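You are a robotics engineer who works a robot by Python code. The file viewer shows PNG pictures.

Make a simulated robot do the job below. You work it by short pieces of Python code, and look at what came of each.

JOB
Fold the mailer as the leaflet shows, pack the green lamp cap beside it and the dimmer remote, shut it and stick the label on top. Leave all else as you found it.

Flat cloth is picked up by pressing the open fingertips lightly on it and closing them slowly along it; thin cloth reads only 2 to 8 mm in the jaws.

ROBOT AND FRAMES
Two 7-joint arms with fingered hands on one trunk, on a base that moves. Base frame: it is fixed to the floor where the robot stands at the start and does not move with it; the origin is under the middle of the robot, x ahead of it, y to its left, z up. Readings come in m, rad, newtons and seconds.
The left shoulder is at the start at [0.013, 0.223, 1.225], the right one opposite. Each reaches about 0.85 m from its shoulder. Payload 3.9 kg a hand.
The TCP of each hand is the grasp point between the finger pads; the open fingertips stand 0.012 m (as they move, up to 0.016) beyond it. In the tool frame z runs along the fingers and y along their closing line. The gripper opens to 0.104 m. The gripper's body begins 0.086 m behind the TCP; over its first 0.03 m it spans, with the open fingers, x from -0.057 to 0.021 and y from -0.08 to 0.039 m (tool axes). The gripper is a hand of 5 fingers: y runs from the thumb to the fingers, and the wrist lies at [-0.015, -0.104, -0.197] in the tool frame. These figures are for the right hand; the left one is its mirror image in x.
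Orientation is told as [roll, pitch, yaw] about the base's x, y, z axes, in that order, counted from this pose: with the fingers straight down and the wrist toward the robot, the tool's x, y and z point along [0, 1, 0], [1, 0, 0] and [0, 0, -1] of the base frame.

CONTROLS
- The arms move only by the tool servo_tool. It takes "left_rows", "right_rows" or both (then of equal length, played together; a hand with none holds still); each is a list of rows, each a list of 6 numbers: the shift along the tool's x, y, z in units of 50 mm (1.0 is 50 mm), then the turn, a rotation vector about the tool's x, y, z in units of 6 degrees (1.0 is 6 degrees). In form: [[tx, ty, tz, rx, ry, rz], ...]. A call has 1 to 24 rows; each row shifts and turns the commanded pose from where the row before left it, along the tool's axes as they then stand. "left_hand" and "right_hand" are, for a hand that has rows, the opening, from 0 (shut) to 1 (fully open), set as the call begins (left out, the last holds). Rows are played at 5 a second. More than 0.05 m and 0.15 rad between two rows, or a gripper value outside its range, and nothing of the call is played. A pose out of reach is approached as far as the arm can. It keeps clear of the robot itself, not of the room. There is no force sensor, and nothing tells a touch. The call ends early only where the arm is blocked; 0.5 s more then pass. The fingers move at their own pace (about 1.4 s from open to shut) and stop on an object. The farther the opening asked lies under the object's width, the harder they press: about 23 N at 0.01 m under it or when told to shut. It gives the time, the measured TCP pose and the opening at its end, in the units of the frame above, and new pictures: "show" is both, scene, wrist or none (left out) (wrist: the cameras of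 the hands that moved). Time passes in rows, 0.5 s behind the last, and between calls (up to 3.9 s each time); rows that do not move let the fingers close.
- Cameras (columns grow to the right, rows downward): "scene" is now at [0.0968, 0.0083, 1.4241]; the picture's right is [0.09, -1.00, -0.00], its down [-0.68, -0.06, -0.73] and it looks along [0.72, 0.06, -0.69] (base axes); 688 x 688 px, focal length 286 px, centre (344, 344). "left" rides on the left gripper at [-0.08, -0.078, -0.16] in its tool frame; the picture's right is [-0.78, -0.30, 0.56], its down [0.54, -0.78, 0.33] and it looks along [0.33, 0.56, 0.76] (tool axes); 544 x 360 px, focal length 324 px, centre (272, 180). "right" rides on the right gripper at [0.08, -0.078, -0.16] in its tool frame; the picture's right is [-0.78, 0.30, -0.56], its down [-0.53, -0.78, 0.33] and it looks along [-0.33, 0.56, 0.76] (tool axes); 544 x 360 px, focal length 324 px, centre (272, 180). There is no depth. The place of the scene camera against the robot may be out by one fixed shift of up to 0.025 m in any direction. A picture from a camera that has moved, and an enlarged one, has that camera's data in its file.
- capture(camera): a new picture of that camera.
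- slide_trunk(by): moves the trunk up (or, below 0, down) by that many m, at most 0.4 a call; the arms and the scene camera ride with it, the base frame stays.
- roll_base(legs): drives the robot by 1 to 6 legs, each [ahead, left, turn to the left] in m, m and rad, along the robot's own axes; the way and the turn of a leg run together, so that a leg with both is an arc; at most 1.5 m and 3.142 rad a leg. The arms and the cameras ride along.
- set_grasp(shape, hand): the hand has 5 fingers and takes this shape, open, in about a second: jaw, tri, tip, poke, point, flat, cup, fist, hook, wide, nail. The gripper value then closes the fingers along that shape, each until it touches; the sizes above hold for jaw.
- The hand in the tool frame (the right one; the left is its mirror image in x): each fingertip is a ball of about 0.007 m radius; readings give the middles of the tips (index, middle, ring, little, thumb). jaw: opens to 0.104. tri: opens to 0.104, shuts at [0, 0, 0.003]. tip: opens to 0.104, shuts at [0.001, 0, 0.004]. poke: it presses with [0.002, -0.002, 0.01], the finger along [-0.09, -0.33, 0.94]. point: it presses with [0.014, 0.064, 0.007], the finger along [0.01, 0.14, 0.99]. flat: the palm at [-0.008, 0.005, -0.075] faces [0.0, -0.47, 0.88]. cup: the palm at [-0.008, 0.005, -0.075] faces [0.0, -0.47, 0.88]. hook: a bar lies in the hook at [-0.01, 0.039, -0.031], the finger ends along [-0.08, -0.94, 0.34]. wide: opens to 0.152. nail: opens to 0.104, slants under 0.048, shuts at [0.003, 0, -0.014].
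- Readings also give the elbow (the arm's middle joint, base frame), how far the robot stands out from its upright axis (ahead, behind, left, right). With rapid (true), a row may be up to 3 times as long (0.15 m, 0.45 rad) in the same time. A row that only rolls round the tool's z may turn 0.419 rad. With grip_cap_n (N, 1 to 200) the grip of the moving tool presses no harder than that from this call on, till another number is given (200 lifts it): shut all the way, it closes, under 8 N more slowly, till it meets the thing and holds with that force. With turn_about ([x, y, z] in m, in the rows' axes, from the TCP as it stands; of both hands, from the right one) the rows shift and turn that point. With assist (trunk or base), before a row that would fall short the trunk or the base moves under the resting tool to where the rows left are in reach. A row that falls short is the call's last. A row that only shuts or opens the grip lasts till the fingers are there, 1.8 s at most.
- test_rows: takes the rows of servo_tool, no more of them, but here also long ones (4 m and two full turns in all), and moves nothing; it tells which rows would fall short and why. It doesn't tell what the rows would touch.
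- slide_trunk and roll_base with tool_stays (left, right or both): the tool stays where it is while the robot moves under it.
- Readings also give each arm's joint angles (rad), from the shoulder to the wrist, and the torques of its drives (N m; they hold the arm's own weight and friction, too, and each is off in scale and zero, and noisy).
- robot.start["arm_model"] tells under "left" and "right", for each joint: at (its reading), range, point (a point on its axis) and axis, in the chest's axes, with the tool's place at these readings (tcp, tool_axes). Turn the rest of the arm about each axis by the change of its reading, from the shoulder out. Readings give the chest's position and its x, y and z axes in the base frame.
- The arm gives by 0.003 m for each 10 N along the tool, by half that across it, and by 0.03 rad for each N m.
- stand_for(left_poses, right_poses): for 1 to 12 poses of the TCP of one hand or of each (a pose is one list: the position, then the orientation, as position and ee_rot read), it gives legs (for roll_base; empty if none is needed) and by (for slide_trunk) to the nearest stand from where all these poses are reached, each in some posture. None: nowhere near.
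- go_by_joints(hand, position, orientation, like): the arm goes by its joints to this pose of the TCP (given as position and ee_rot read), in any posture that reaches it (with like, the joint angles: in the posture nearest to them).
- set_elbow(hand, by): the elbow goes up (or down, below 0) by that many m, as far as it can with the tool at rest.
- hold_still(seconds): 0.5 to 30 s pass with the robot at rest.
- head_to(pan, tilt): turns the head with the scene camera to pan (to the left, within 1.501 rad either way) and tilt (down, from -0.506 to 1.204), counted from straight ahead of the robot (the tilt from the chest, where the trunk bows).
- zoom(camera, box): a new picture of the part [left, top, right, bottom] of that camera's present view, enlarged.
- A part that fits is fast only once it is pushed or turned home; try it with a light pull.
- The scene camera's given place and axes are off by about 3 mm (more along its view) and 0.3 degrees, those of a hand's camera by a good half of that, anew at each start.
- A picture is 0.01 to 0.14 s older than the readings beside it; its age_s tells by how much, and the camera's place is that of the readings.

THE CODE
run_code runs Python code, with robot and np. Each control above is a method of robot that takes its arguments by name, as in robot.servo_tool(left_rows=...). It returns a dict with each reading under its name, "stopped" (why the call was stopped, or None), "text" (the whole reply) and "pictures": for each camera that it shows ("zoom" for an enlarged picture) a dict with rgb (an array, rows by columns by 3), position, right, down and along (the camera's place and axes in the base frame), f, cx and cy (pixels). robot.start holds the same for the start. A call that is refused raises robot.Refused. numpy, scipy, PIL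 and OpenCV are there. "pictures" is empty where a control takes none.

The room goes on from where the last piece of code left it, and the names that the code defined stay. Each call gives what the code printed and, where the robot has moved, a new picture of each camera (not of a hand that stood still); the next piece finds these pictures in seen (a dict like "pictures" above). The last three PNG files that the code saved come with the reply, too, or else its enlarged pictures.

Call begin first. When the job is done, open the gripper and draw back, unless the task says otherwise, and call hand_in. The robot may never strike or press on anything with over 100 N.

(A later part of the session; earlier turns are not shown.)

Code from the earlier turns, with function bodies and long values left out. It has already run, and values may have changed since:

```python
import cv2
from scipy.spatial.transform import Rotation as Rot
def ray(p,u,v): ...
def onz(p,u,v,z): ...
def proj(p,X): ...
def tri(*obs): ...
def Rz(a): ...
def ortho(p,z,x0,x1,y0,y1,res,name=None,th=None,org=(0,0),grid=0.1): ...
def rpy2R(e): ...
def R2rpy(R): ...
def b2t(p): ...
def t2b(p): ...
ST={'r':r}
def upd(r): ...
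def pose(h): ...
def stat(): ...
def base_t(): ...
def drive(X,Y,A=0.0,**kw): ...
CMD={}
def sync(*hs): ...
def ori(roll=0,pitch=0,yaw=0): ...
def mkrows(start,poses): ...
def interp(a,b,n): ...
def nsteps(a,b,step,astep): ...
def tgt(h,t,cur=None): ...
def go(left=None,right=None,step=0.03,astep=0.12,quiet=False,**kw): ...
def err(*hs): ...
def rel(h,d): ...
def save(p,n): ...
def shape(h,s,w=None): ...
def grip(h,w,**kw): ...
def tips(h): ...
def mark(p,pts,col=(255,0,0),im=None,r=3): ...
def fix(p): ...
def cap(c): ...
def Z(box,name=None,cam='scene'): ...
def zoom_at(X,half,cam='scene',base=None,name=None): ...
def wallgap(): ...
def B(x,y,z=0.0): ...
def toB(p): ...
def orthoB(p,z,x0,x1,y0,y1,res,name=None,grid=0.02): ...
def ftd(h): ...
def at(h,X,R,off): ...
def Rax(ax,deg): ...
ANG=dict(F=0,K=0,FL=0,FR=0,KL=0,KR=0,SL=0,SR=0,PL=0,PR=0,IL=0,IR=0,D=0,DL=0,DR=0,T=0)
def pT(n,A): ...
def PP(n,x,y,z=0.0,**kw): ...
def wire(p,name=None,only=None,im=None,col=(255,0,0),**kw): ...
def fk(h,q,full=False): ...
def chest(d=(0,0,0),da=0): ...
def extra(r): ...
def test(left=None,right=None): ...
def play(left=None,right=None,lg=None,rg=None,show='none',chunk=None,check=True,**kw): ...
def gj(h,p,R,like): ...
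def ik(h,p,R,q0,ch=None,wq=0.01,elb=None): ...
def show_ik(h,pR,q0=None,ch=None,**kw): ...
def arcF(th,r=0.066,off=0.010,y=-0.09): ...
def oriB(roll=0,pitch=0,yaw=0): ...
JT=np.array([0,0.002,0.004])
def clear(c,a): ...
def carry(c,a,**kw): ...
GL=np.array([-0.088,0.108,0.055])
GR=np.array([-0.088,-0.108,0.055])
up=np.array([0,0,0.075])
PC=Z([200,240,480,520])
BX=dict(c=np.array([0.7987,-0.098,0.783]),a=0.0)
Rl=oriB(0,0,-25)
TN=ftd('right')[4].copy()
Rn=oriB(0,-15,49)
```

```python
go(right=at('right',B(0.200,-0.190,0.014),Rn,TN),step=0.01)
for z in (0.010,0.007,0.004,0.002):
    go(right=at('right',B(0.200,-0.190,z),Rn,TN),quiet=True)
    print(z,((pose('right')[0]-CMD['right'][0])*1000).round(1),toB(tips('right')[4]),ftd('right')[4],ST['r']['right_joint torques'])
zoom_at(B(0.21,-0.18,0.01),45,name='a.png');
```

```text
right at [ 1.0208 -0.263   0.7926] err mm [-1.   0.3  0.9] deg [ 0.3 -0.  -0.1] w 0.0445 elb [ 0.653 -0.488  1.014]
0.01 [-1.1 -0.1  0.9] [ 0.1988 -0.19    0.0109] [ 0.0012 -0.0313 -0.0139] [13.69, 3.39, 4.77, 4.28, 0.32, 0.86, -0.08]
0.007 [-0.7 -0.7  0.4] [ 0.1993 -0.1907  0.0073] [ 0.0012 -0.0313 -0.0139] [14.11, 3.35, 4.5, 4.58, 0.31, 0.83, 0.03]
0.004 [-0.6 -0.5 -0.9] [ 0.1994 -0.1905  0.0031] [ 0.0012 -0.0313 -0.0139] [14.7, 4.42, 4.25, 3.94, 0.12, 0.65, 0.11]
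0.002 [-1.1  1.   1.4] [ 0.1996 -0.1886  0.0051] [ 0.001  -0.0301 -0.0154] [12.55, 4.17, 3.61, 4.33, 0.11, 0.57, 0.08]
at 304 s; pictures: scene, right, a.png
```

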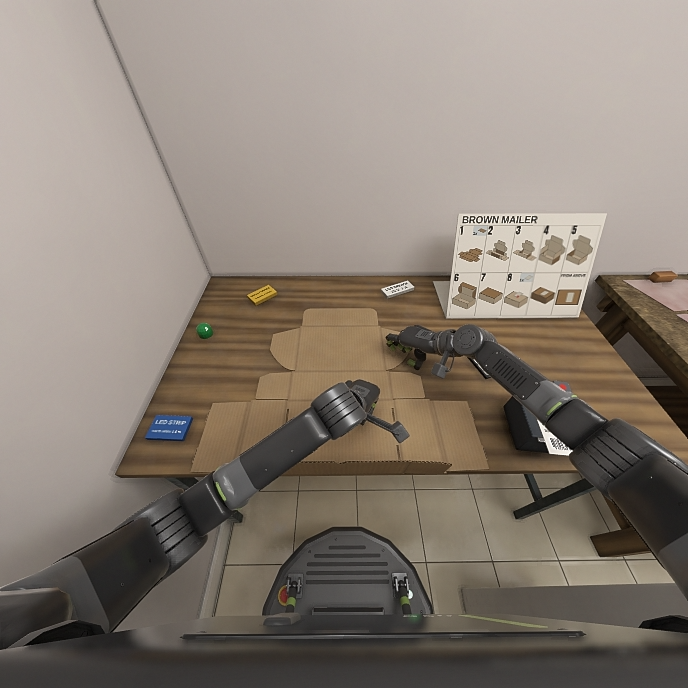

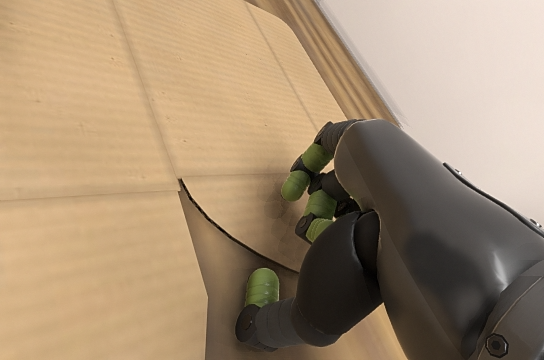

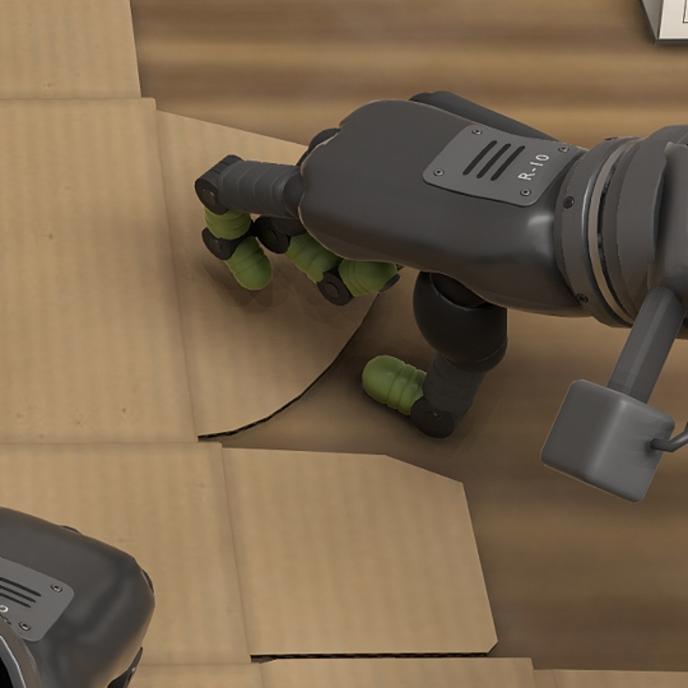

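```python
d=np.array([0.654,0.757,0])
p0=np.array([0.200,-0.190,0.002])
ims=[]
for s in (0.012,0.020,0.028):
    go(right=at('right',B(*(p0+d*s)),Rn,TN),step=0.003,quiet=True)
    print(s,((pose('right')[0]-CMD['right'][0])*1000).round(1),toB(tips('right')[4]),ftd('right')[4],ST['r']['right_joint torques'])
    ims.append(Z([160,180,400,340],cam='right')['rgb'])
save(np.vstack(ims),'a.png')
```

```text
0.012 [-0.6 -2.2  2.6] [ 0.207  -0.1829  0.0058] [ 0.0016 -0.031  -0.015 ] [13.18, 2.97, 3.68, 4.35, 0.23, 0.74, -0.01]
0.02 [-1.9 -2.5  2.4] [ 0.2114 -0.177   0.0042] [ 0.0013 -0.031  -0.0135] [14.25, 0.78, 3.12, 4.42, 0.3, 0.88, 0.01]
0.028 [-2.4 -1.   1. ] [ 0.2167 -0.1691  0.0034] [ 0.0012 -0.0302 -0.0139] [15.0, 0.56, 3.7, 4.95, 0.39, 0.93, 0.02]
at 308 s; pictures: scene, right, a.png
```

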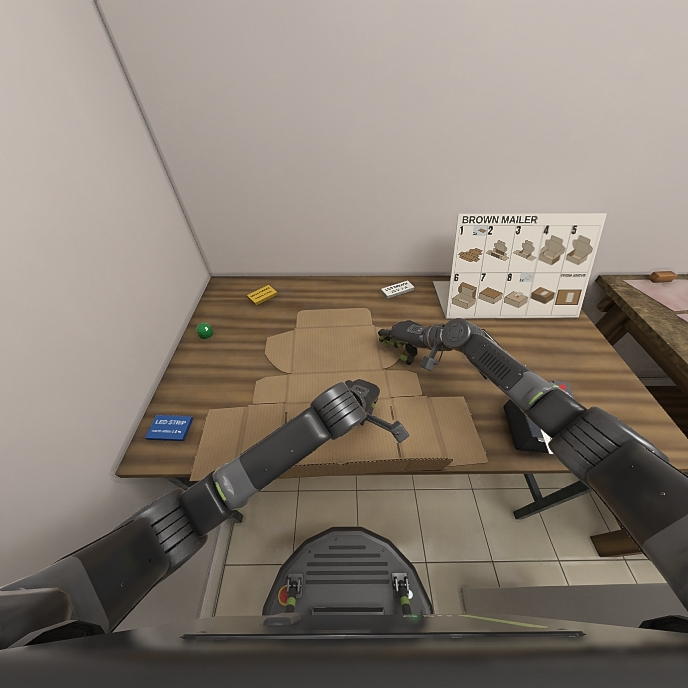

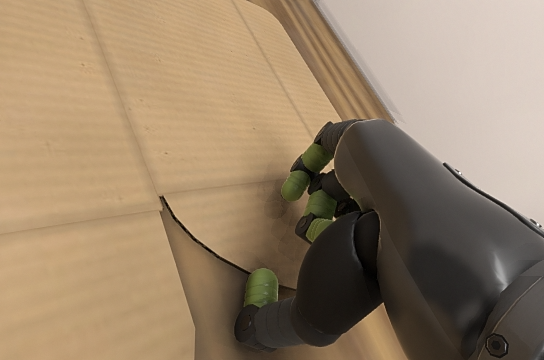

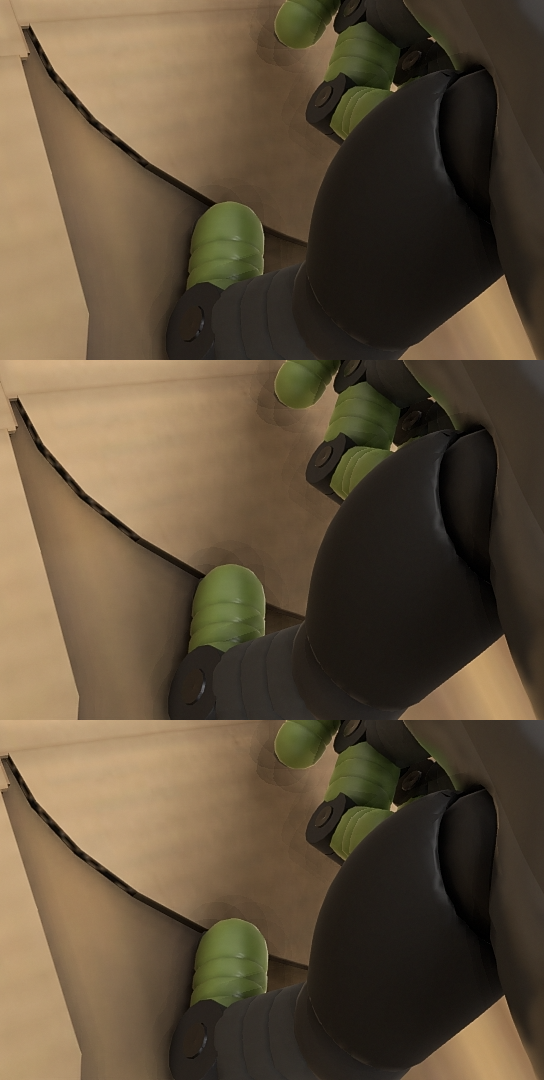

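```python
go(right=at('right',B(0.200,-0.190,0.004),Rn,TN),step=0.01)
go(right=rel('right',[0,-0.01,0.12]))
go(left=rel('left',[0,0,0.12]))
go(left=((0.80,0.10,0.95),ori(0,0,-15)))
def findslots(p,name=None):
    res=0.0005
    im=orthoB(p,0,-0.12,0.12,-0.18,0.18,res,None,grid=0)
    g=cv2.GaussianBlur(im.astype(np.float32).mean(2),(0,0),1.0); bg=cv2.medianBlur(g.astype(np.uint8),31).astype(np.float32)
    m=((g<bg*0.72)).astype(np.uint8)
    n,lab,st,ce=cv2.connectedComponentsWithStats(m); out=[]
    for i in range(1,n):
        x,y,w,h,a=st[i]
        if 55<h<90 and w<24 and a>150: out.append((0.12-(y+h/2)*res,0.18-(ce[i][0]+.5)*res,h*res))
    if name: save(im,name)
    return out
def locate(p=None,name=None):
    p=p or zoom_at(B(0,0),115)
    s=findslots(p,name); print('slots',np.round(s,4).tolist())
    if len(s)<2: return p
    P=np.array([q[:2] for q in s]); M=np.array([(np.sign(q[0])*0.0463,np.sign(q[1])*0.128) for q in s])
    Pm,Mm=P-P.mean(0),M-M.mean(0)
    a=np.arctan2((Mm[:,0]*Pm[:,1]-Mm[:,1]*Pm[:,0]).sum(),(Mm*Pm).sum())
    t=P.mean(0)-Rz(a)[:2,:2]@M.mean(0)
    c=B(t[0],t[1]); BX.update(c=c,a=BX['a']+a); print('BX',BX); return p
p=locate(); wire(Z([170,250,510,590]),'a.png')
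def sup(th,yaw=0,tilt=0):
    # right hand, fingers behind the lid that stands at th
    R=np.array([[1,0,0],[0,0,-1],[0,1,0.]]).T
    return Rz(BX['a'])@Rax((0,-1,0),th)@Rax((0,0,-1),yaw)@Rax((1,0,0),tilt)@R
FT=np.array([-0.011,0.059,0.004])
def arcK(th,r=0.135,off=0.012,y=-0.15):
    t=np.radians(th); return B(0.0875+r*np.cos(t)+off*np.sin(t),y,r*np.sin(t)-off*np.cos(t))
q=[0.7,0.6,-0.8,1.2,1.0,-1.2,2.2]
for th,hr in ((12,0),(30,25),(60,55),(90,75),(115,85),(137,90)):
    q=show_ik('right',at('right',arcK(th),sup(hr,12,10),FT),q)
```

```text
right at [ 1.0196 -0.2612  0.7825] err mm [-2.2  2.   0.8] deg [ 0.2  0.  -0. ] w 0.0461 elb [ 0.654 -0.492  1.013]
right at [ 1.0229 -0.2757  0.9005] err mm [ 1.1 -2.5 -1.2] deg [ 0.1 -0.  -0.1] w 0.0447 elb [ 0.66  -0.532  1.058]
left at [ 0.8366 -0.1537  0.9094] err mm [-0.2 -1.5  2.4] deg [0.  0.1 0. ] w 0.0168 elb [0.636 0.142 0.955]
elbow near wall 0.025173463505617222
 -> 0.05813646002395112
elbow near wall 0.01956525322234476
 -> 0.059596506148771156
left at [0.798  0.0999 0.9522] err mm [-2.  -0.1  2.2] deg [-0.3 -0.1 -0. ] w 0.0168 elb [0.515 0.278 0.953]
slots [[0.05, -0.1255, 0.036], [0.0365, 0.1303, 0.036], [-0.0405, -0.1306, 0.033], [-0.0548, 0.1253, 0.0335]]
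BX {'c': array([ 0.7965, -0.0981,  0.783 ]), 'a': np.float64(0.0542949461403797)}
right q [ 0.88  0.26 -0.33  0.41  1.57 -1.4   1.31] err 0.0 0.0 elbow [ 0.708 -0.416  1.035] wrist [ 0.987 -0.459  0.925]
right q [ 0.54  0.35 -0.19  1.01  1.63 -1.26  1.16] err 0.0 0.0 elbow [ 0.627 -0.445  0.969] wrist [ 0.927 -0.462  0.933]
right q [ 0.26  0.31  0.01  1.36  1.74 -1.2   0.73] err 0.0 0.0 elbow [ 0.548 -0.439  0.928] wrist [ 0.849 -0.467  0.924]
right q [ 0.04  0.24  0.15  1.54  1.86 -1.27  0.35] err 0.0 0.0 elbow [ 0.483 -0.419  0.909] wrist [ 0.781 -0.47   0.901]
right q [-0.1   0.19  0.23  1.59  1.94 -1.36  0.09] err 0.0 0.0 elbow [ 0.435 -0.403  0.904] wrist [ 0.728 -0.473  0.871]
right q [-0.2   0.15  0.26  1.55  1.99 -1.45 -0.11] err 0.0 0.0 elbow [ 0.405 -0.393  0.906] wrist [ 0.688 -0.475  0.833]
at 317 s; pictures: scene, right, left, a.png
```

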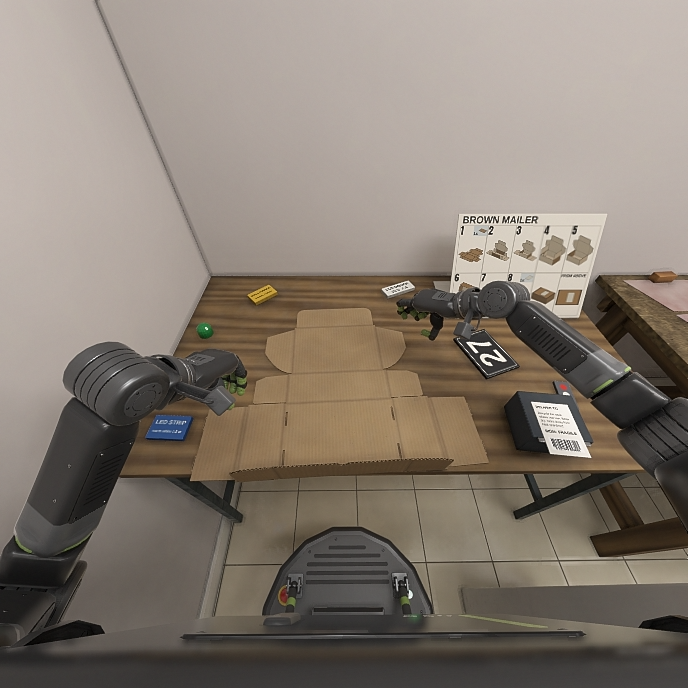

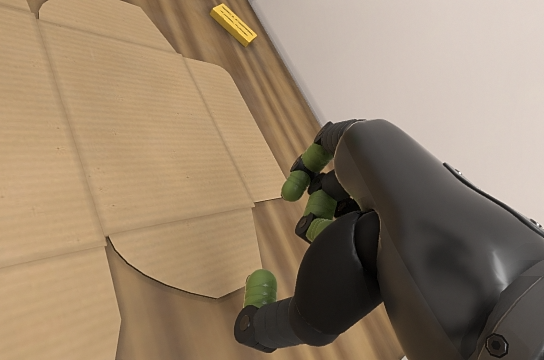

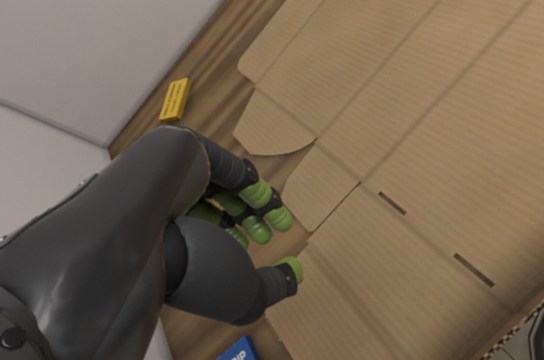

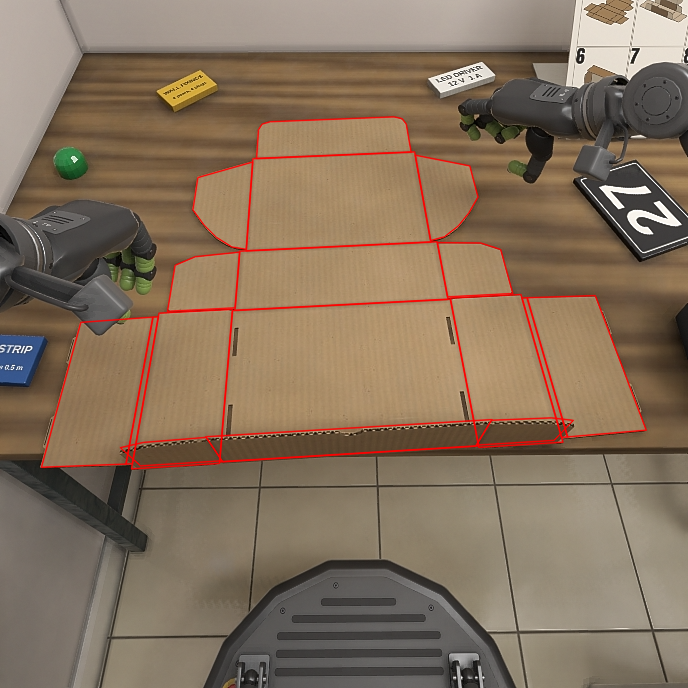

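```python
def cabgap():
    e=b2t(ST['r']['right_elbow']); d=np.array([max(e[0]-0.53,0),max(e[1]+0.555,0),max(e[2]-0.95,0)]); return np.linalg.norm(d)-0.07
def play(left=None,right=None,lg=None,rg=None,show='none',chunk=None,check=True,**kw):
    P={h:list(v) for h,v in (('left',left),('right',right)) if v}
    if lg is not None and 'left' not in P: P['left']=[CMD['left']]
    if rg is not None and 'right' not in P: P['right']=[CMD['right']]
    n=max(len(v) for v in P.values())
    for h in P: P[h]+= [P[h][-1]]*(n-len(P[h]))
    if check:
        bad=test(**P)
        if bad: print(bad); raise RuntimeError('would fall short')
    i=0
    while i<n:
        m=chunk or 24
        if chunk is None:
            for h in P:
                lim=max(0.025,(wallgap()-0.02)*1.0) if h=='left' else max(0.04,cabgap()*1.5); s=0; prev=CMD[h]; k=0
                for q in P[h][i:i+24]:
                    s+=np.linalg.norm(q[0]-prev[0])+0.25*Rot.from_matrix(prev[1].T@q[1]).magnitude(); prev=q
                    if s>lim and k>0: break
                    k+=1
                m=min(m,k)
        a=dict(kw)
        for h in P: a[h+'_rows']=mkrows(CMD[h],P[h][i:i+m])
        if lg is not None: a['left_hand']=float(lg)
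        if rg is not None: a['right_hand']=float(rg)
        if show!='none' and i+m>=n: a['show']=show
        r=upd(robot.servo_tool(**a))
        if r.get('stopped'):
            sync(*P.keys()); stat(); raise RuntimeError('stopped')
        e=extra(r)
        if e:
            print('NOTE',e)
            if any('short' in (str(k)+str(v)) for k,v in e.items()):
                sync(*P.keys()); raise RuntimeError('fell short')
        for h in P: CMD[h]=P[h][i:i+m][-1]
        i+=m
        if 'left' in P and wallgap()<0.05:
            g=wallgap(); upd(robot.set_elbow(hand='left',by=-0.03)); print('left elbow gap %.3f -> %.3f'%(g,wallgap()))
            if wallgap()<0.03: raise RuntimeError('elbow near wall')
        if 'right' in P and cabgap()<0.025:
            print('right elbow near cabinet',cabgap(),b2t(r['right_elbow'])); raise RuntimeError('elbow near cabinet')
    return r
go(right=((0.95,-0.33,0.97),ori(0,-15,49)))
shape('right','jaw'); upd(robot.hold_still(seconds=0.8)); grip('right',0.7)
drive(0.39,-0.14,0.3); sync(); stat(); print(wallgap(),cabgap())
upd(robot.head_to(pan=-0.3,tilt=0.9));
for th,hr,yw,tl in ((8,0,10,-20),(30,28,0,0),(60,58,-15,0),(90,88,-25,0),(115,112,-35,0),(137,130,-45,0)):
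    q=show_ik('right',at('right',arcK(th,off=0),sup(hr,yw,tl),[0,0,0]),q if th>8 else [0.7,0.6,-0.8,1.2,1.0,-1.2,1.5])
```

```text
right at [ 0.9517 -0.3326  0.971 ] err mm [ 1.7 -2.6  1. ] deg [ 0.2  0.  -0. ] w 0.0447 elb [ 0.602 -0.601  1.099]
left p [0.6679 0.1693 0.9526] rpy [-0.1 -0.1  2.3] w 0.0168 jaw elb [0.343 0.257 0.954] q [0.159, 0.562, -0.138, 2.424, 0.565, -1.714, 0.33]
right p [ 0.9435 -0.1957  0.9725] rpy [  0.2 -15.1  66.4] w 0.0707 jaw elb [ 0.687 -0.559  1.102] q [0.798, 0.979, -0.794, 1.744, 1.489, -0.852, -0.382]
base [ 0.3912 -0.1413] 0.301 chest [ 0.3651 -0.1494  1.226 ] t 323.6 out [0.58, 0.341, 0.467, 0.567] trunk [-0.341, 0.05]
0.0628039021318233 0.14885641211251052
right q [ 0.71  0.57 -0.53  0.9   1.32 -1.24  1.85] err 0.0 0.0 elbow [ 0.704 -0.455  1.022] wrist [ 0.993 -0.383  0.967]
right q [ 0.5   0.57 -0.22  0.98  1.61 -1.14  1.12] err 0.0 0.0 elbow [ 0.661 -0.471  0.989] wrist [ 0.957 -0.437  0.936]
right q [ 0.26  0.66 -0.11  1.43  1.55 -1.    0.83] err 0.0 0.0 elbow [ 0.608 -0.516  0.979] wrist [ 0.901 -0.437  0.986]
right q [-0.1   0.63  0.08  1.84  1.44 -0.74  0.47] err 0.0 0.0 elbow [ 0.518 -0.54   0.963] wrist [ 0.8   -0.433  0.991]
right q [-0.39  0.49  0.16  2.03  1.47 -0.49 -0.1 ] err 0.0 0.0 elbow [ 0.425 -0.527  0.953] wrist [ 0.71  -0.423  0.96 ]
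right q [-0.52  0.08  0.3   2.03  1.75 -0.58 -0.98] err 0.0 0.0 elbow [ 0.338 -0.424  0.935] wrist [ 0.639 -0.407  0.907]
at 325 s; pictures: scene, right, left
```

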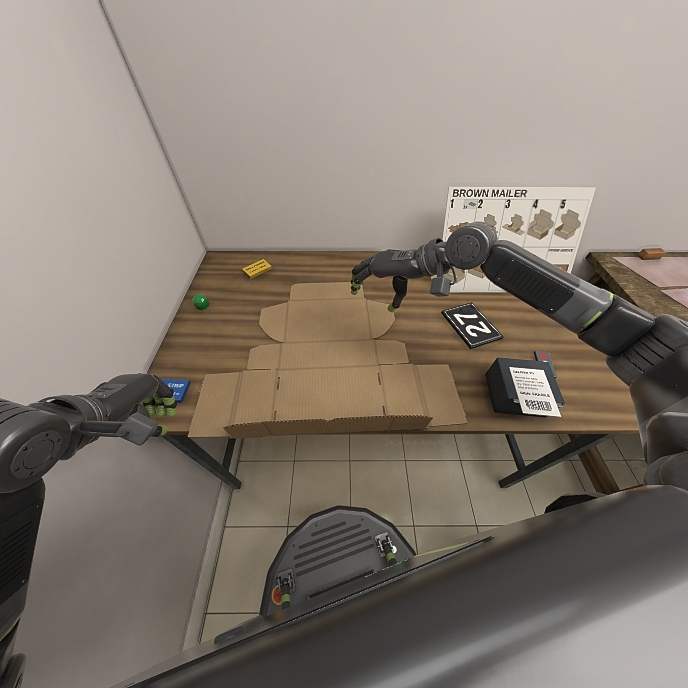

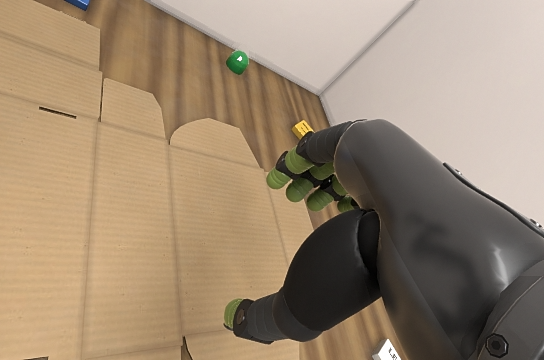

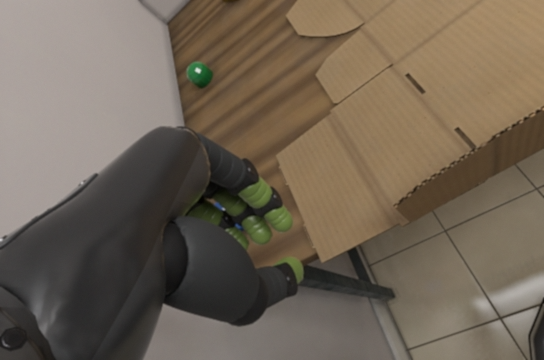

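```python
Rs=sup(0,10,-20)
print(np.degrees(Rot.from_matrix(CMD['right'][1].T@Rs).as_rotvec()))
go(right=at('right',B(0.225,-0.235,0.09),Rs,ftd('right')[1]))
go(left=(B(-0.089,-0.03,0.135),oriB()),lg=0.45)
stat(); print(wallgap(),cabgap()); print([toB(t) for t in tips('right')])
p=locate(); wire(Z([170,230,510,570]),'a.png');
```

```text
[ 16.2694  76.8239 148.0773]
right at [ 1.0466 -0.3103  0.9156] err mm [ 0.5 -0.2  0.5] deg [-0.4 -0.2  0.1] w 0.0707 elb [ 0.716 -0.523  1.098]
left at [ 0.7095 -0.1311  0.9169] err mm [ 0.3  1.9 -1.1] deg [ 0.1  0.  -0.2] w 0.0466 elb [0.484 0.089 0.935]
left p [ 0.7095 -0.1311  0.9169] rpy [0.1 0.  2.9] w 0.0466 jaw elb [0.484 0.089 0.935] q [0.445, -0.033, -1.105, 2.1, -0.127, -1.902, 0.834]
right p [ 1.0459 -0.3106  0.9138] rpy [  0.4  69.8 -96.4] w 0.0707 jaw elb [ 0.715 -0.522  1.098] q [0.909, 0.853, -0.768, 1.009, 1.613, -1.339, 1.904]
base [ 0.3912 -0.1413] 0.301 chest [ 0.3673 -0.1497  1.2275] t 337.8 out [0.594, 0.341, 0.282, 0.543] trunk [-0.341, 0.05]
0.2305302768434122 0.16923597430251022
[array([ 0.2416, -0.2376,  0.0886]), array([ 0.2249, -0.2358,  0.0888]), array([ 0.2087, -0.236 ,  0.0901]), array([ 0.1905, -0.247 ,  0.0924]), array([ 0.2413, -0.2085,  0.1718])]
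slots [[0.0432, 0.1267, 0.0365], [0.043, -0.1296, 0.036]]
BX {'c': array([ 0.7934, -0.0997,  0.783 ]), 'a': np.float64(0.05331974249476197)}
at 338 s; pictures: scene, right, left, a.png
```

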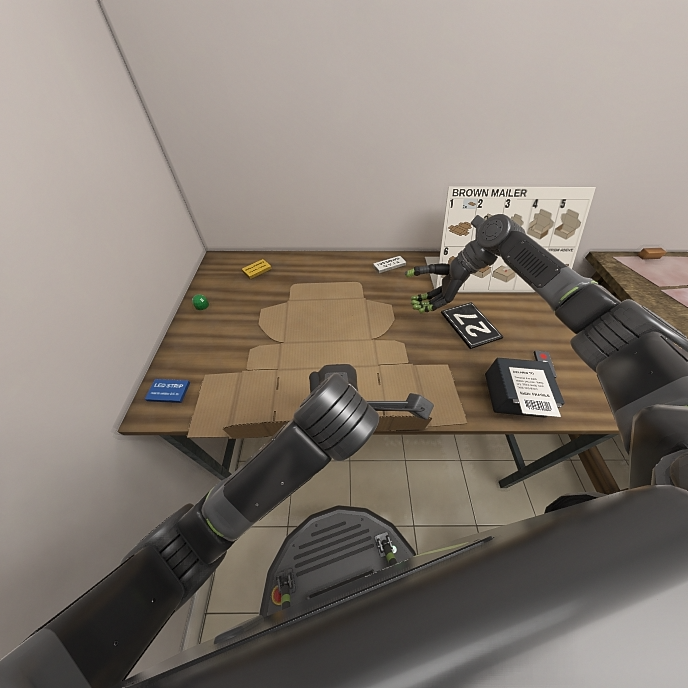

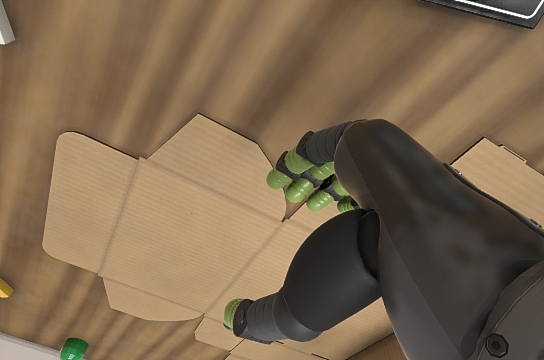

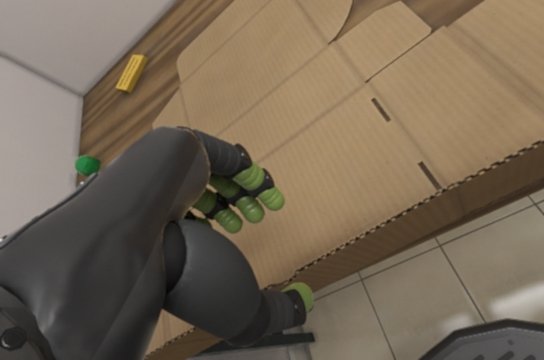

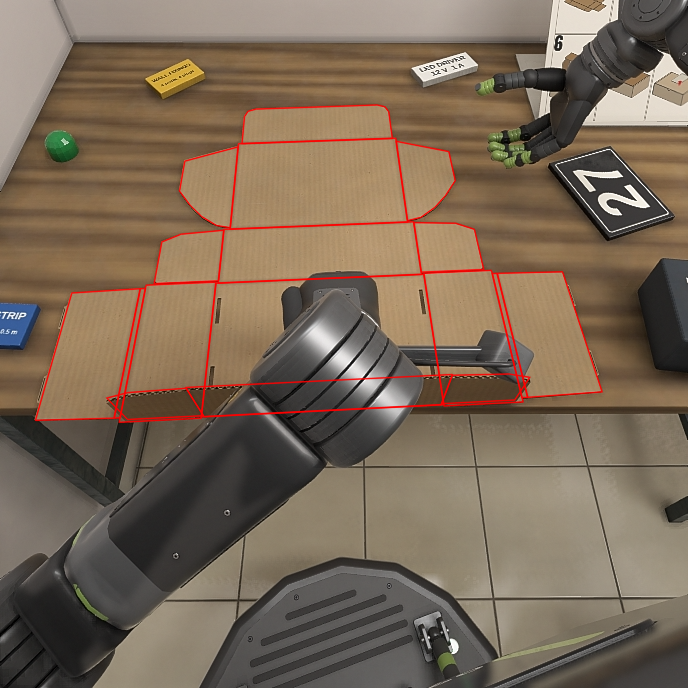

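```python
BX['c'][:2]=[0.795,-0.099]
go(left=(B(-0.089,-0.03,0.055),oriB()),step=0.02)
grip('left',0); play(left=[CMD['left']]*5)
go(left=(B(-0.070,-0.03,0.165),oriB(0,10,0)),step=0.01)
MT=ftd('right')[1].copy()
go(right=at('right',B(0.222,-0.228,0.012),Rs,MT),step=0.02)
print([toB(t) for t in tips('right')],ftd('right'))
zoom_at(B(0.2,-0.15,0.03),60,name='a.png');
```

```text
left at [ 0.7086 -0.1329  0.8371] err mm [ 0.9  0.8 -0.9] deg [ 0.1  0.  -0.1] w 0.0466 elb [0.446 0.112 0.921]
left at [ 0.7261 -0.1319  0.9473] err mm [-0.6  0.7 -0.7] deg [ 0.3 -0.2 -0.1] w 0.0 elb [0.568 0.126 1.   ]
right at [ 1.0402 -0.3038  0.8364] err mm [-0.8  0.5 -0.7] deg [-0.2 -0.1  0.1] w 0.0707 elb [ 0.716 -0.5    1.067]
[array([ 0.238 , -0.2294,  0.0112]), array([ 0.2213, -0.2276,  0.0114]), array([ 0.2051, -0.2279,  0.0128]), array([ 0.1869, -0.2389,  0.015 ]), array([ 0.2377, -0.2003,  0.0944])] [[ 0.006   0.0434  0.0043]
 [-0.0108  0.0436  0.0032]
 [-0.0267  0.0433 -0.0001]
 [-0.0428  0.046  -0.014 ]
 [ 0.0008 -0.0446  0.0024]]
at 348 s; pictures: scene, right, left, a.png
```

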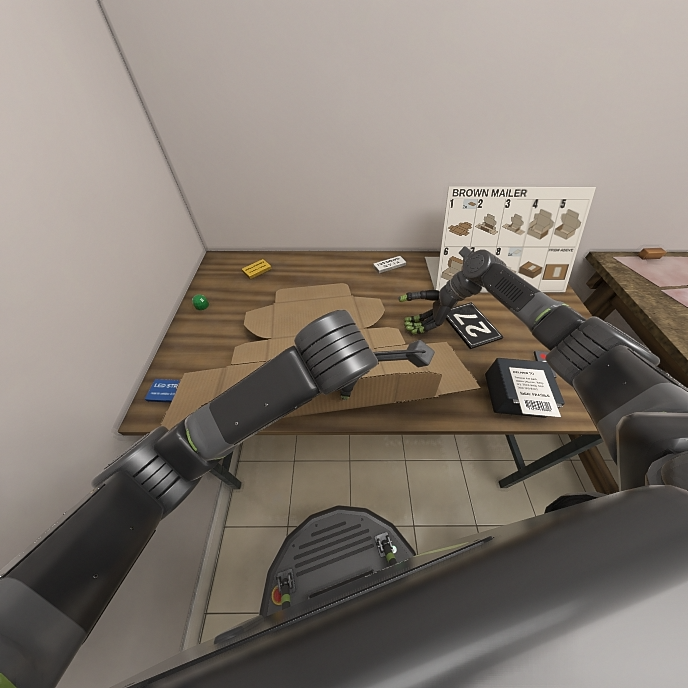

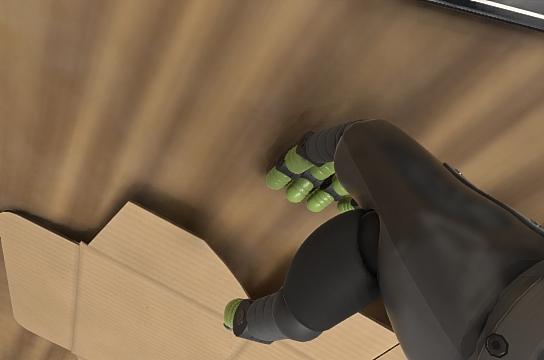

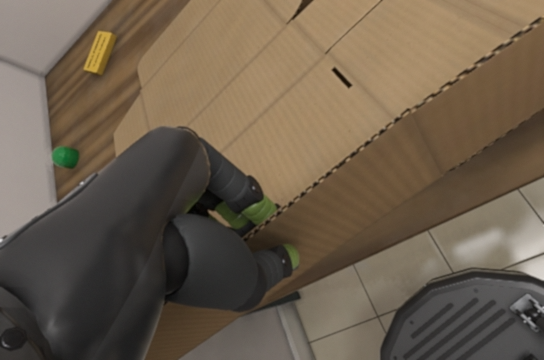

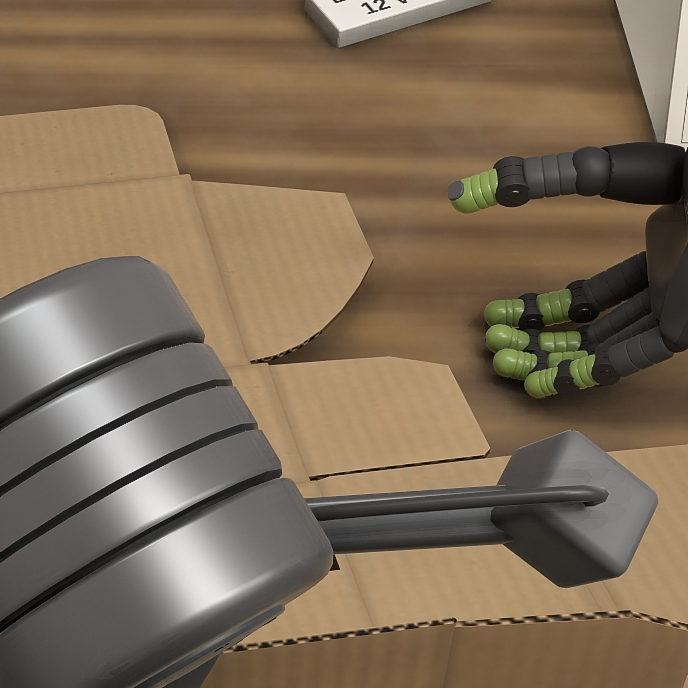

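```python
pz=zoom_at(B(0.2,-0.15,0.03),60); pr=cap('right')
for n,a,b in (('A',(346,193),(130,201)),('B',(374,260),(203,239)),('T',(191,175),(80,241))):
    X,e=tri((pz,*a),(pr,*b)); print(n,b2t(X),toB(b2t(X)),np.round(e,4))
Z([120,330,240,450],'a.png');
```

```text
A [ 1.1208 -0.2476  0.8046] [ 0.3174 -0.1657  0.0216] [0.0003 0.0003]
B [ 1.0635 -0.2558  0.8135] [ 0.2598 -0.1709  0.0305] [0.0018 0.0018]
T [ 1.144  -0.1649  0.7962] [ 0.345  -0.0844  0.0132] [0.0005 0.0005]
at 348 s; pictures: a.png
```

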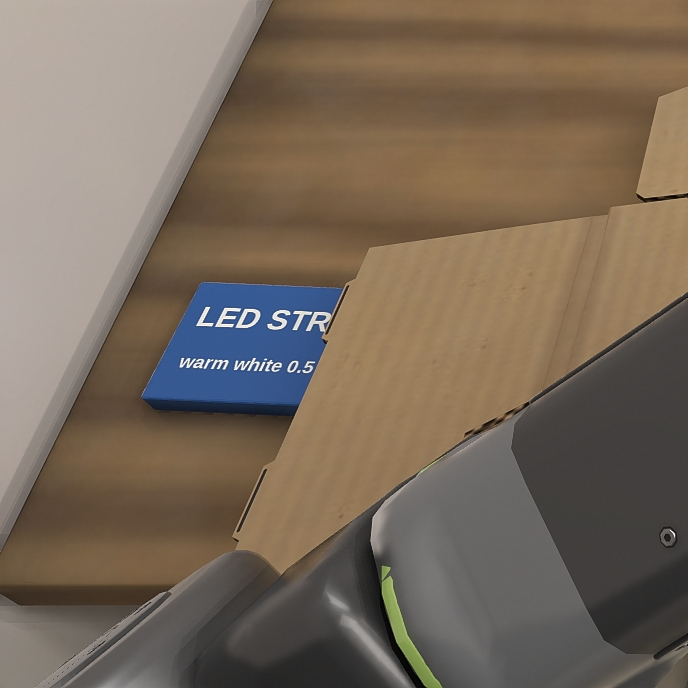

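```python
go(right=at('right',B(0.228,-0.20,0.009),Rs,MT),step=0.015)
go(right=at('right',B(0.228,-0.122,0.009),Rs,MT),step=0.012)
i1=cap('right')['rgb']
go(right=at('right',B(0.226,-0.118,0.05),sup(5,10,-5),MT),step=0.008,astep=0.05)
go(left=(B(-0.092,-0.03,0.057),oriB(0,-8,0)),step=0.01)
print([toB(t) for t in tips('right')])
save(np.vstack([i1,cap('right')['rgb']]),'b.png')
zoom_at(B(0.12,0,0.03),130,name='a.png');
```

```text
right at [ 1.0451 -0.2753  0.8353] err mm [-0.4  0.8  1.2] deg [-0.3 -0.1  0.2] w 0.0703 elb [ 0.721 -0.483  1.068]
right at [ 1.0412 -0.1988  0.835 ] err mm [-0.2 -0.6  0.9] deg [-0.4 -0.1  0.2] w 0.0711 elb [ 0.732 -0.453  1.059]
right at [ 1.0347 -0.2072  0.8781] err mm [ 0.7 -1.6  0.6] deg [-0.4 -0.4  0. ] w 0.0708 elb [ 0.703 -0.492  1.041]
left at [ 0.704  -0.1332  0.841 ] err mm [-0.8  0.7  1. ] deg [ 0.2  0.2 -0.1] w 0.0 elb [0.526 0.171 0.978]
[array([ 0.2425, -0.1215,  0.052 ]), array([ 0.2264, -0.1193,  0.0488]), array([ 0.2089, -0.12  ,  0.0482]), array([ 0.1921, -0.1302,  0.0476]), array([ 0.2311, -0.1144,  0.139 ])]
at 356 s; pictures: scene, right, left, b.png, a.png
```

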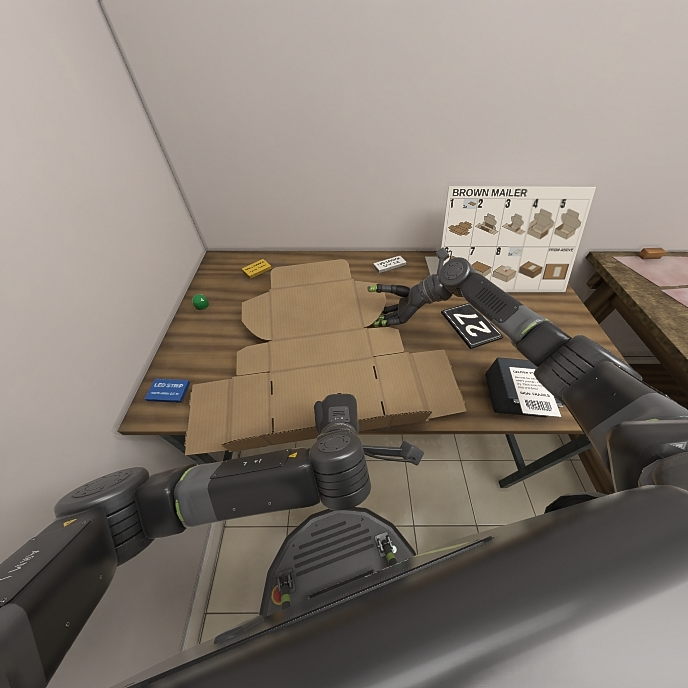

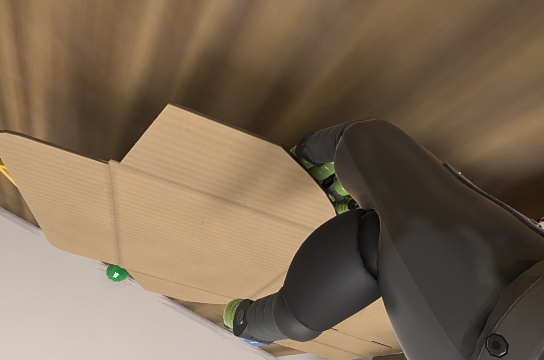

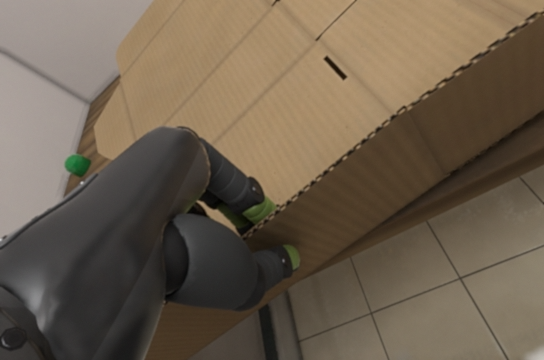

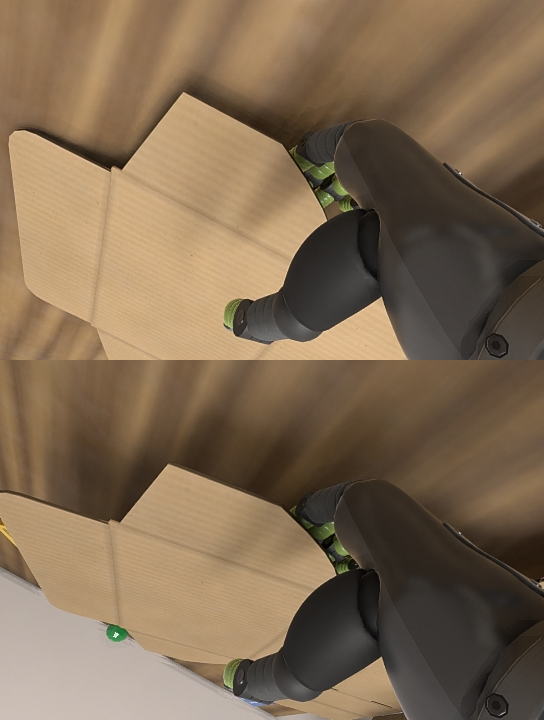

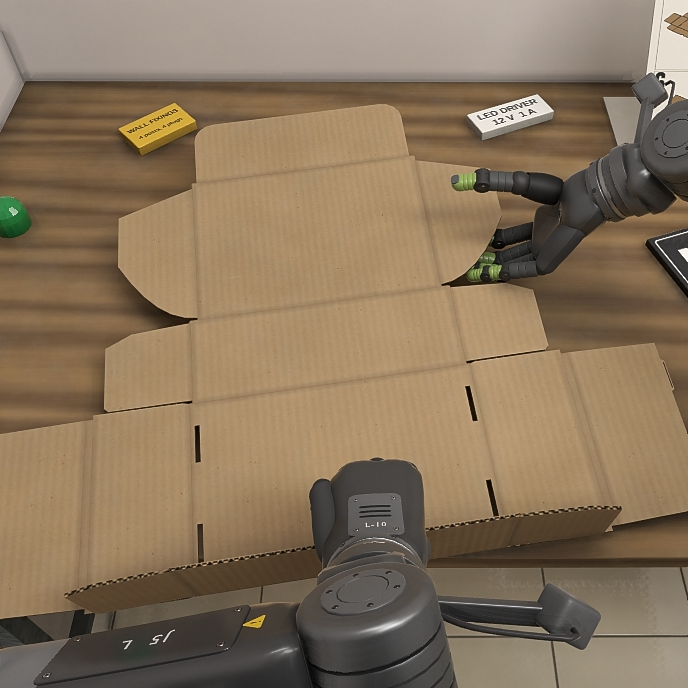

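```python
pz=zoom_at(B(0.12,0,0.03),130); pr=cap('right')
T_,e=tri((pz,415,157),(pr,108,161)); print('lid corner',toB(b2t(T_)),e)
for z in (0.045,0.055): print(z,'notch',toB(b2t(onz(pz,452,285,0.783+z))),'left notch',toB(b2t(onz(pz,196,319,0.783+z-0.01))))
print('B',toB(b2t(onz(pz,501,217,0.783+0.066))))
```

```text
lid corner [ 0.3405 -0.0836  0.0803] [np.float64(0.00038234582057097773), np.float64(0.0003823458205710547)]
0.045 notch [ 0.1797 -0.1111  0.045 ] left notch [0.1562 0.1493 0.035 ]
0.055 notch [ 0.171  -0.1095  0.055 ] left notch [0.1481 0.1465 0.045 ]
B [ 0.2546 -0.1699  0.066 ]
at 356 s; pictures: 486_zoom.png
```

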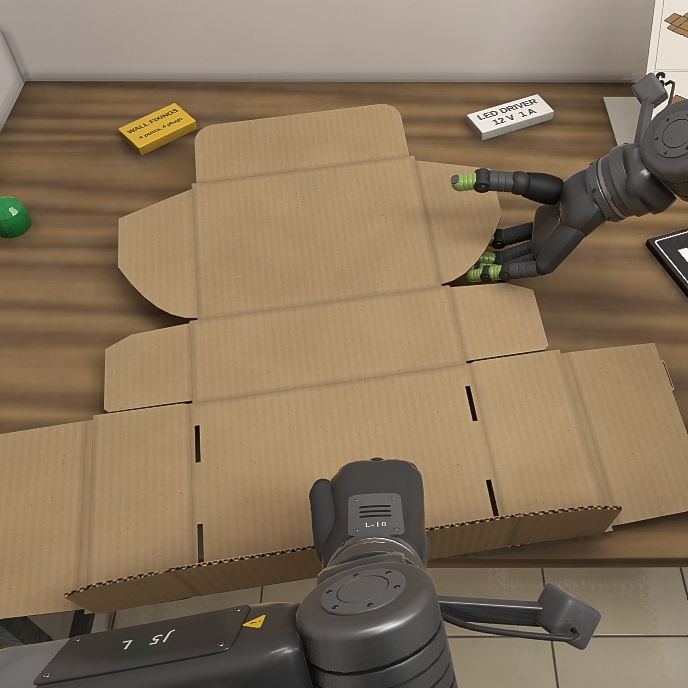

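```python
go(right=(B(0.220,-0.112,0.082),sup(12,4,0)),rg=0,step=0.004,astep=0.03)
play(right=[CMD['right']]*4); err('right')
BX.update(c=np.array([0.808,-0.10,0.783]),a=0.0)
go(left=(B(-0.100,-0.03,0.056),oriB(0,-12,0)),right=(B(0.217,-0.141,0.08),sup(14,8,0)),step=0.005,astep=0.03)
grip('left',0.45); play(left=[CMD['left']]*3)
go(left=rel('left',[0,0,0.09]))
zoom_at(B(0.12,0,0.03),130,name='a.png');
```

```text
right at [ 1.0206 -0.2003  0.8657] err mm [-0.1 -1.2  0.7] deg [-0.3 -0.3 -0.1] w 0.0554 elb [ 0.689 -0.479  1.026]
right at [ 1.0206 -0.2003  0.8657] err mm [-0.1 -1.2  0.7] deg [-0.3 -0.3 -0.1] w 0.047 elb [ 0.689 -0.479  1.026]
left at [ 0.7085 -0.1302  0.839 ] err mm [ 0.5 -0.2 -0. ] deg [0.2 0.5 0.1] w 0.0 elb [0.524 0.18  0.978]
right at [ 1.0246 -0.2411  0.8638] err mm [-0.4 -0.1  0.8] deg [-0.1  0.  -0.1] w 0.0361 elb [ 0.671 -0.508  1.024]
left at [ 0.7066 -0.1302  0.9261] err mm [-1.4 -0.2 -2.9] deg [0.1 0.3 0.2] w 0.0441 elb [0.554 0.173 1.   ]
at 366 s; pictures: scene, right, left, a.png
```

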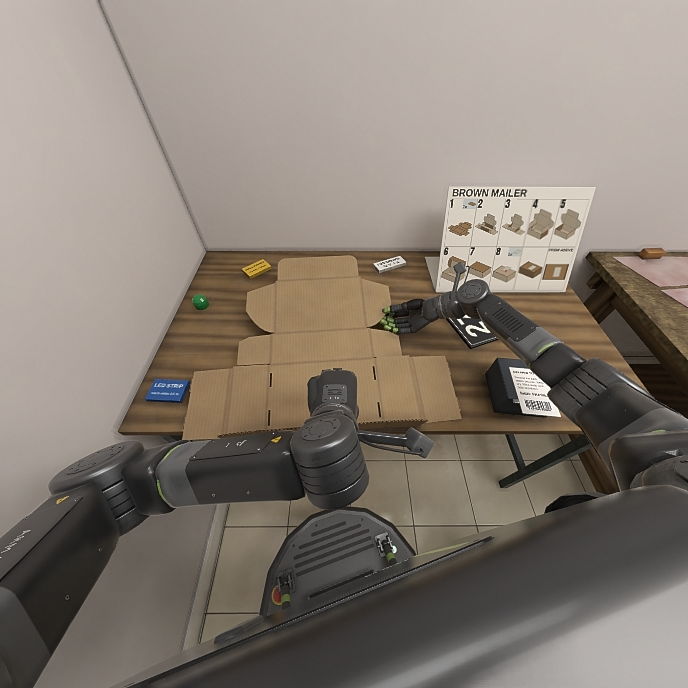

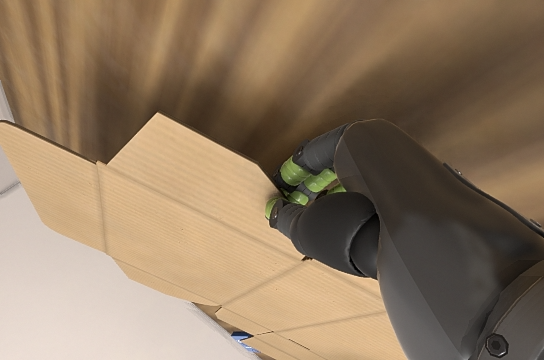

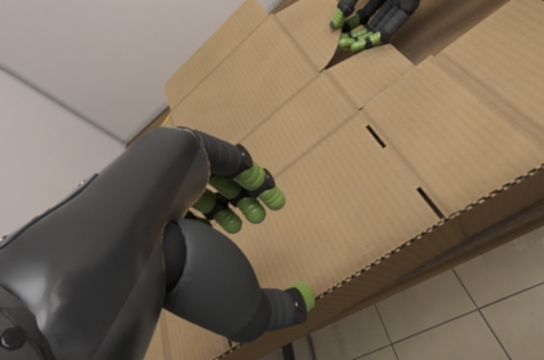

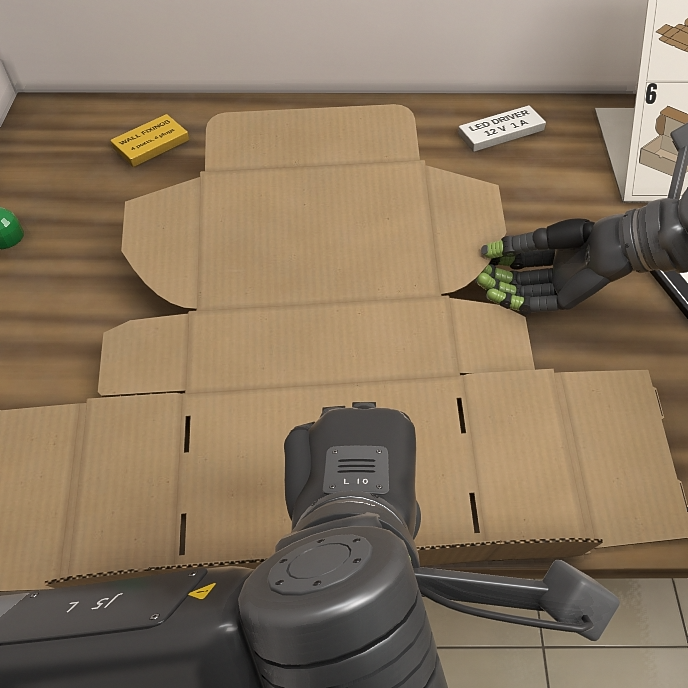

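```python
upd(robot.hold_still(seconds=0.5))
print(ST['r']['right_width'],ftd('right'),[toB(t) for t in tips('right')])
a=zoom_at(B(0.22,-0.15,0.08),30); b=Z([300,0,440,93],cam='left'); c=Z([220,120,400,240],cam='right')
save(a,'a.png'); save(np.vstack([b['rgb'],c['rgb']]),'b.png')
```

```text
0.0149 [[ 0.005   0.0301  0.0036]
 [-0.0107  0.0311  0.0039]
 [-0.0275  0.0272  0.0007]
 [-0.0437  0.0286 -0.0126]
 [ 0.002   0.0186 -0.0052]] [array([ 0.2293, -0.1384,  0.0525]), array([ 0.2145, -0.136 ,  0.0477]), array([ 0.197 , -0.1368,  0.0474]), array([ 0.1799, -0.1478,  0.0417]), array([ 0.2224, -0.1466,  0.0627])]
at 366 s; pictures: scene, a.png, b.png
```

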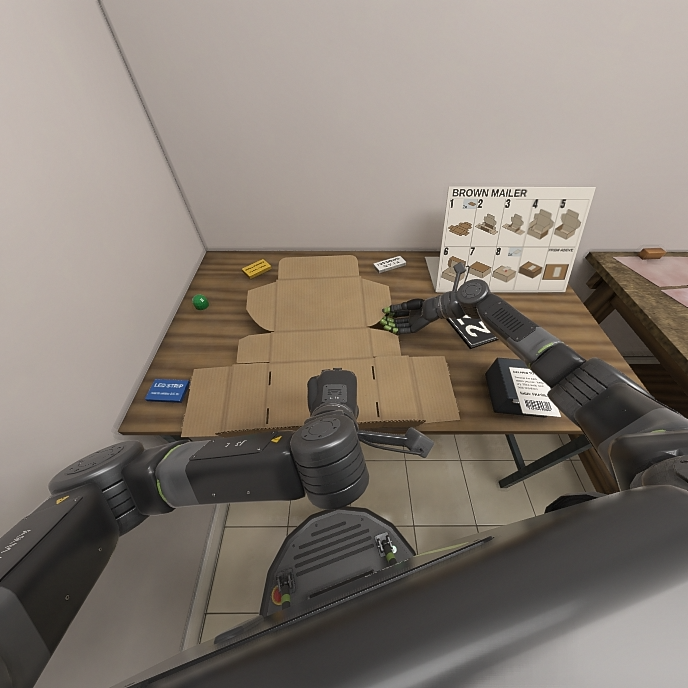

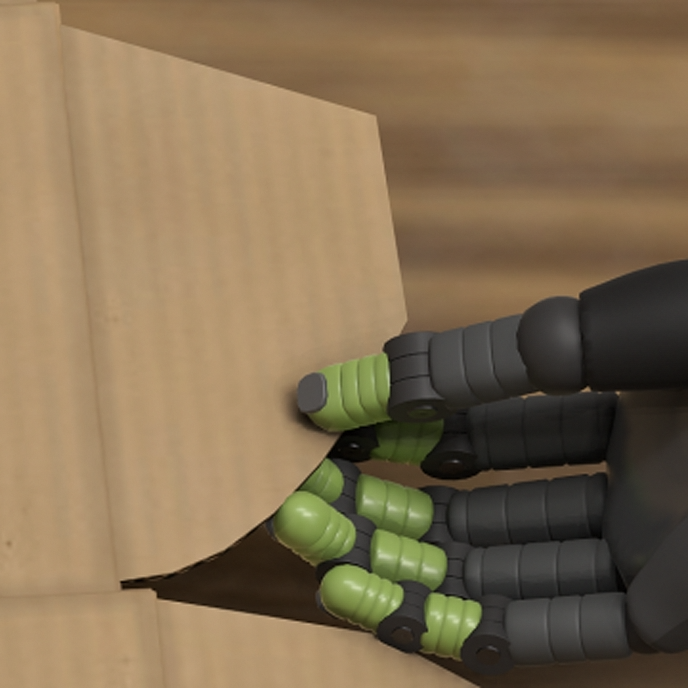

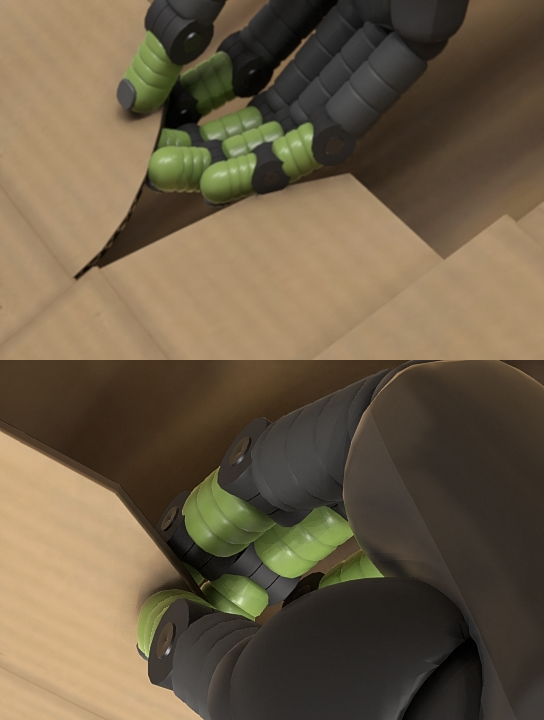

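```python
go(right=rel('right',[0.0,-0.028,0]),step=0.005)
Rl=oriB(0,0,-10)
go(left=at('left',B(0.02,-0.065,0.13),Rl,JT),lg=0.3)
go(left=at('left',B(0.025,-0.065,0.04),Rl,JT),step=0.015)
go(left=at('left',B(0.025,-0.065,0.0),Rl,JT),step=0.005)
print([toB(t) for t in tips('left')])
pz=zoom_at(B(0.1,0,0.03),130); locate(pz); wire(pz,'a.png',K=24);
```

```text
right at [ 1.0234 -0.2696  0.8652] err mm [-1.6 -0.6  2.2] deg [-0.3  0.  -0.1] w 0.0156 elb [ 0.666 -0.519  1.026]
left at [ 0.8236 -0.1639  0.9151] err mm [-2.4  0.8 -1.9] deg [ 0.1  0.2 -0. ] w 0.03 elb [0.601 0.138 1.041]
left at [ 0.8298 -0.163   0.826 ] err mm [-1.2  1.6 -1. ] deg [ 0.1  0.2 -0. ] w 0.03 elb [0.575 0.133 1.013]
left at [ 0.8347 -0.165   0.7948] err mm [ 3.7 -0.3  7.8] deg [-0.2 -0.3 -0. ] w 0.0306 elb [0.572 0.129 1.004]
[array([ 0.0479, -0.0739,  0.0081]), array([ 0.0501, -0.0578,  0.008 ]), array([ 0.0545, -0.0413,  0.0118]), array([ 0.0594, -0.0282,  0.0234]), array([ 0.0042, -0.0598,  0.0088])]
slots [[0.0392, 0.1223, 0.0305]]
at 374 s; pictures: scene, right, left, a.png
```

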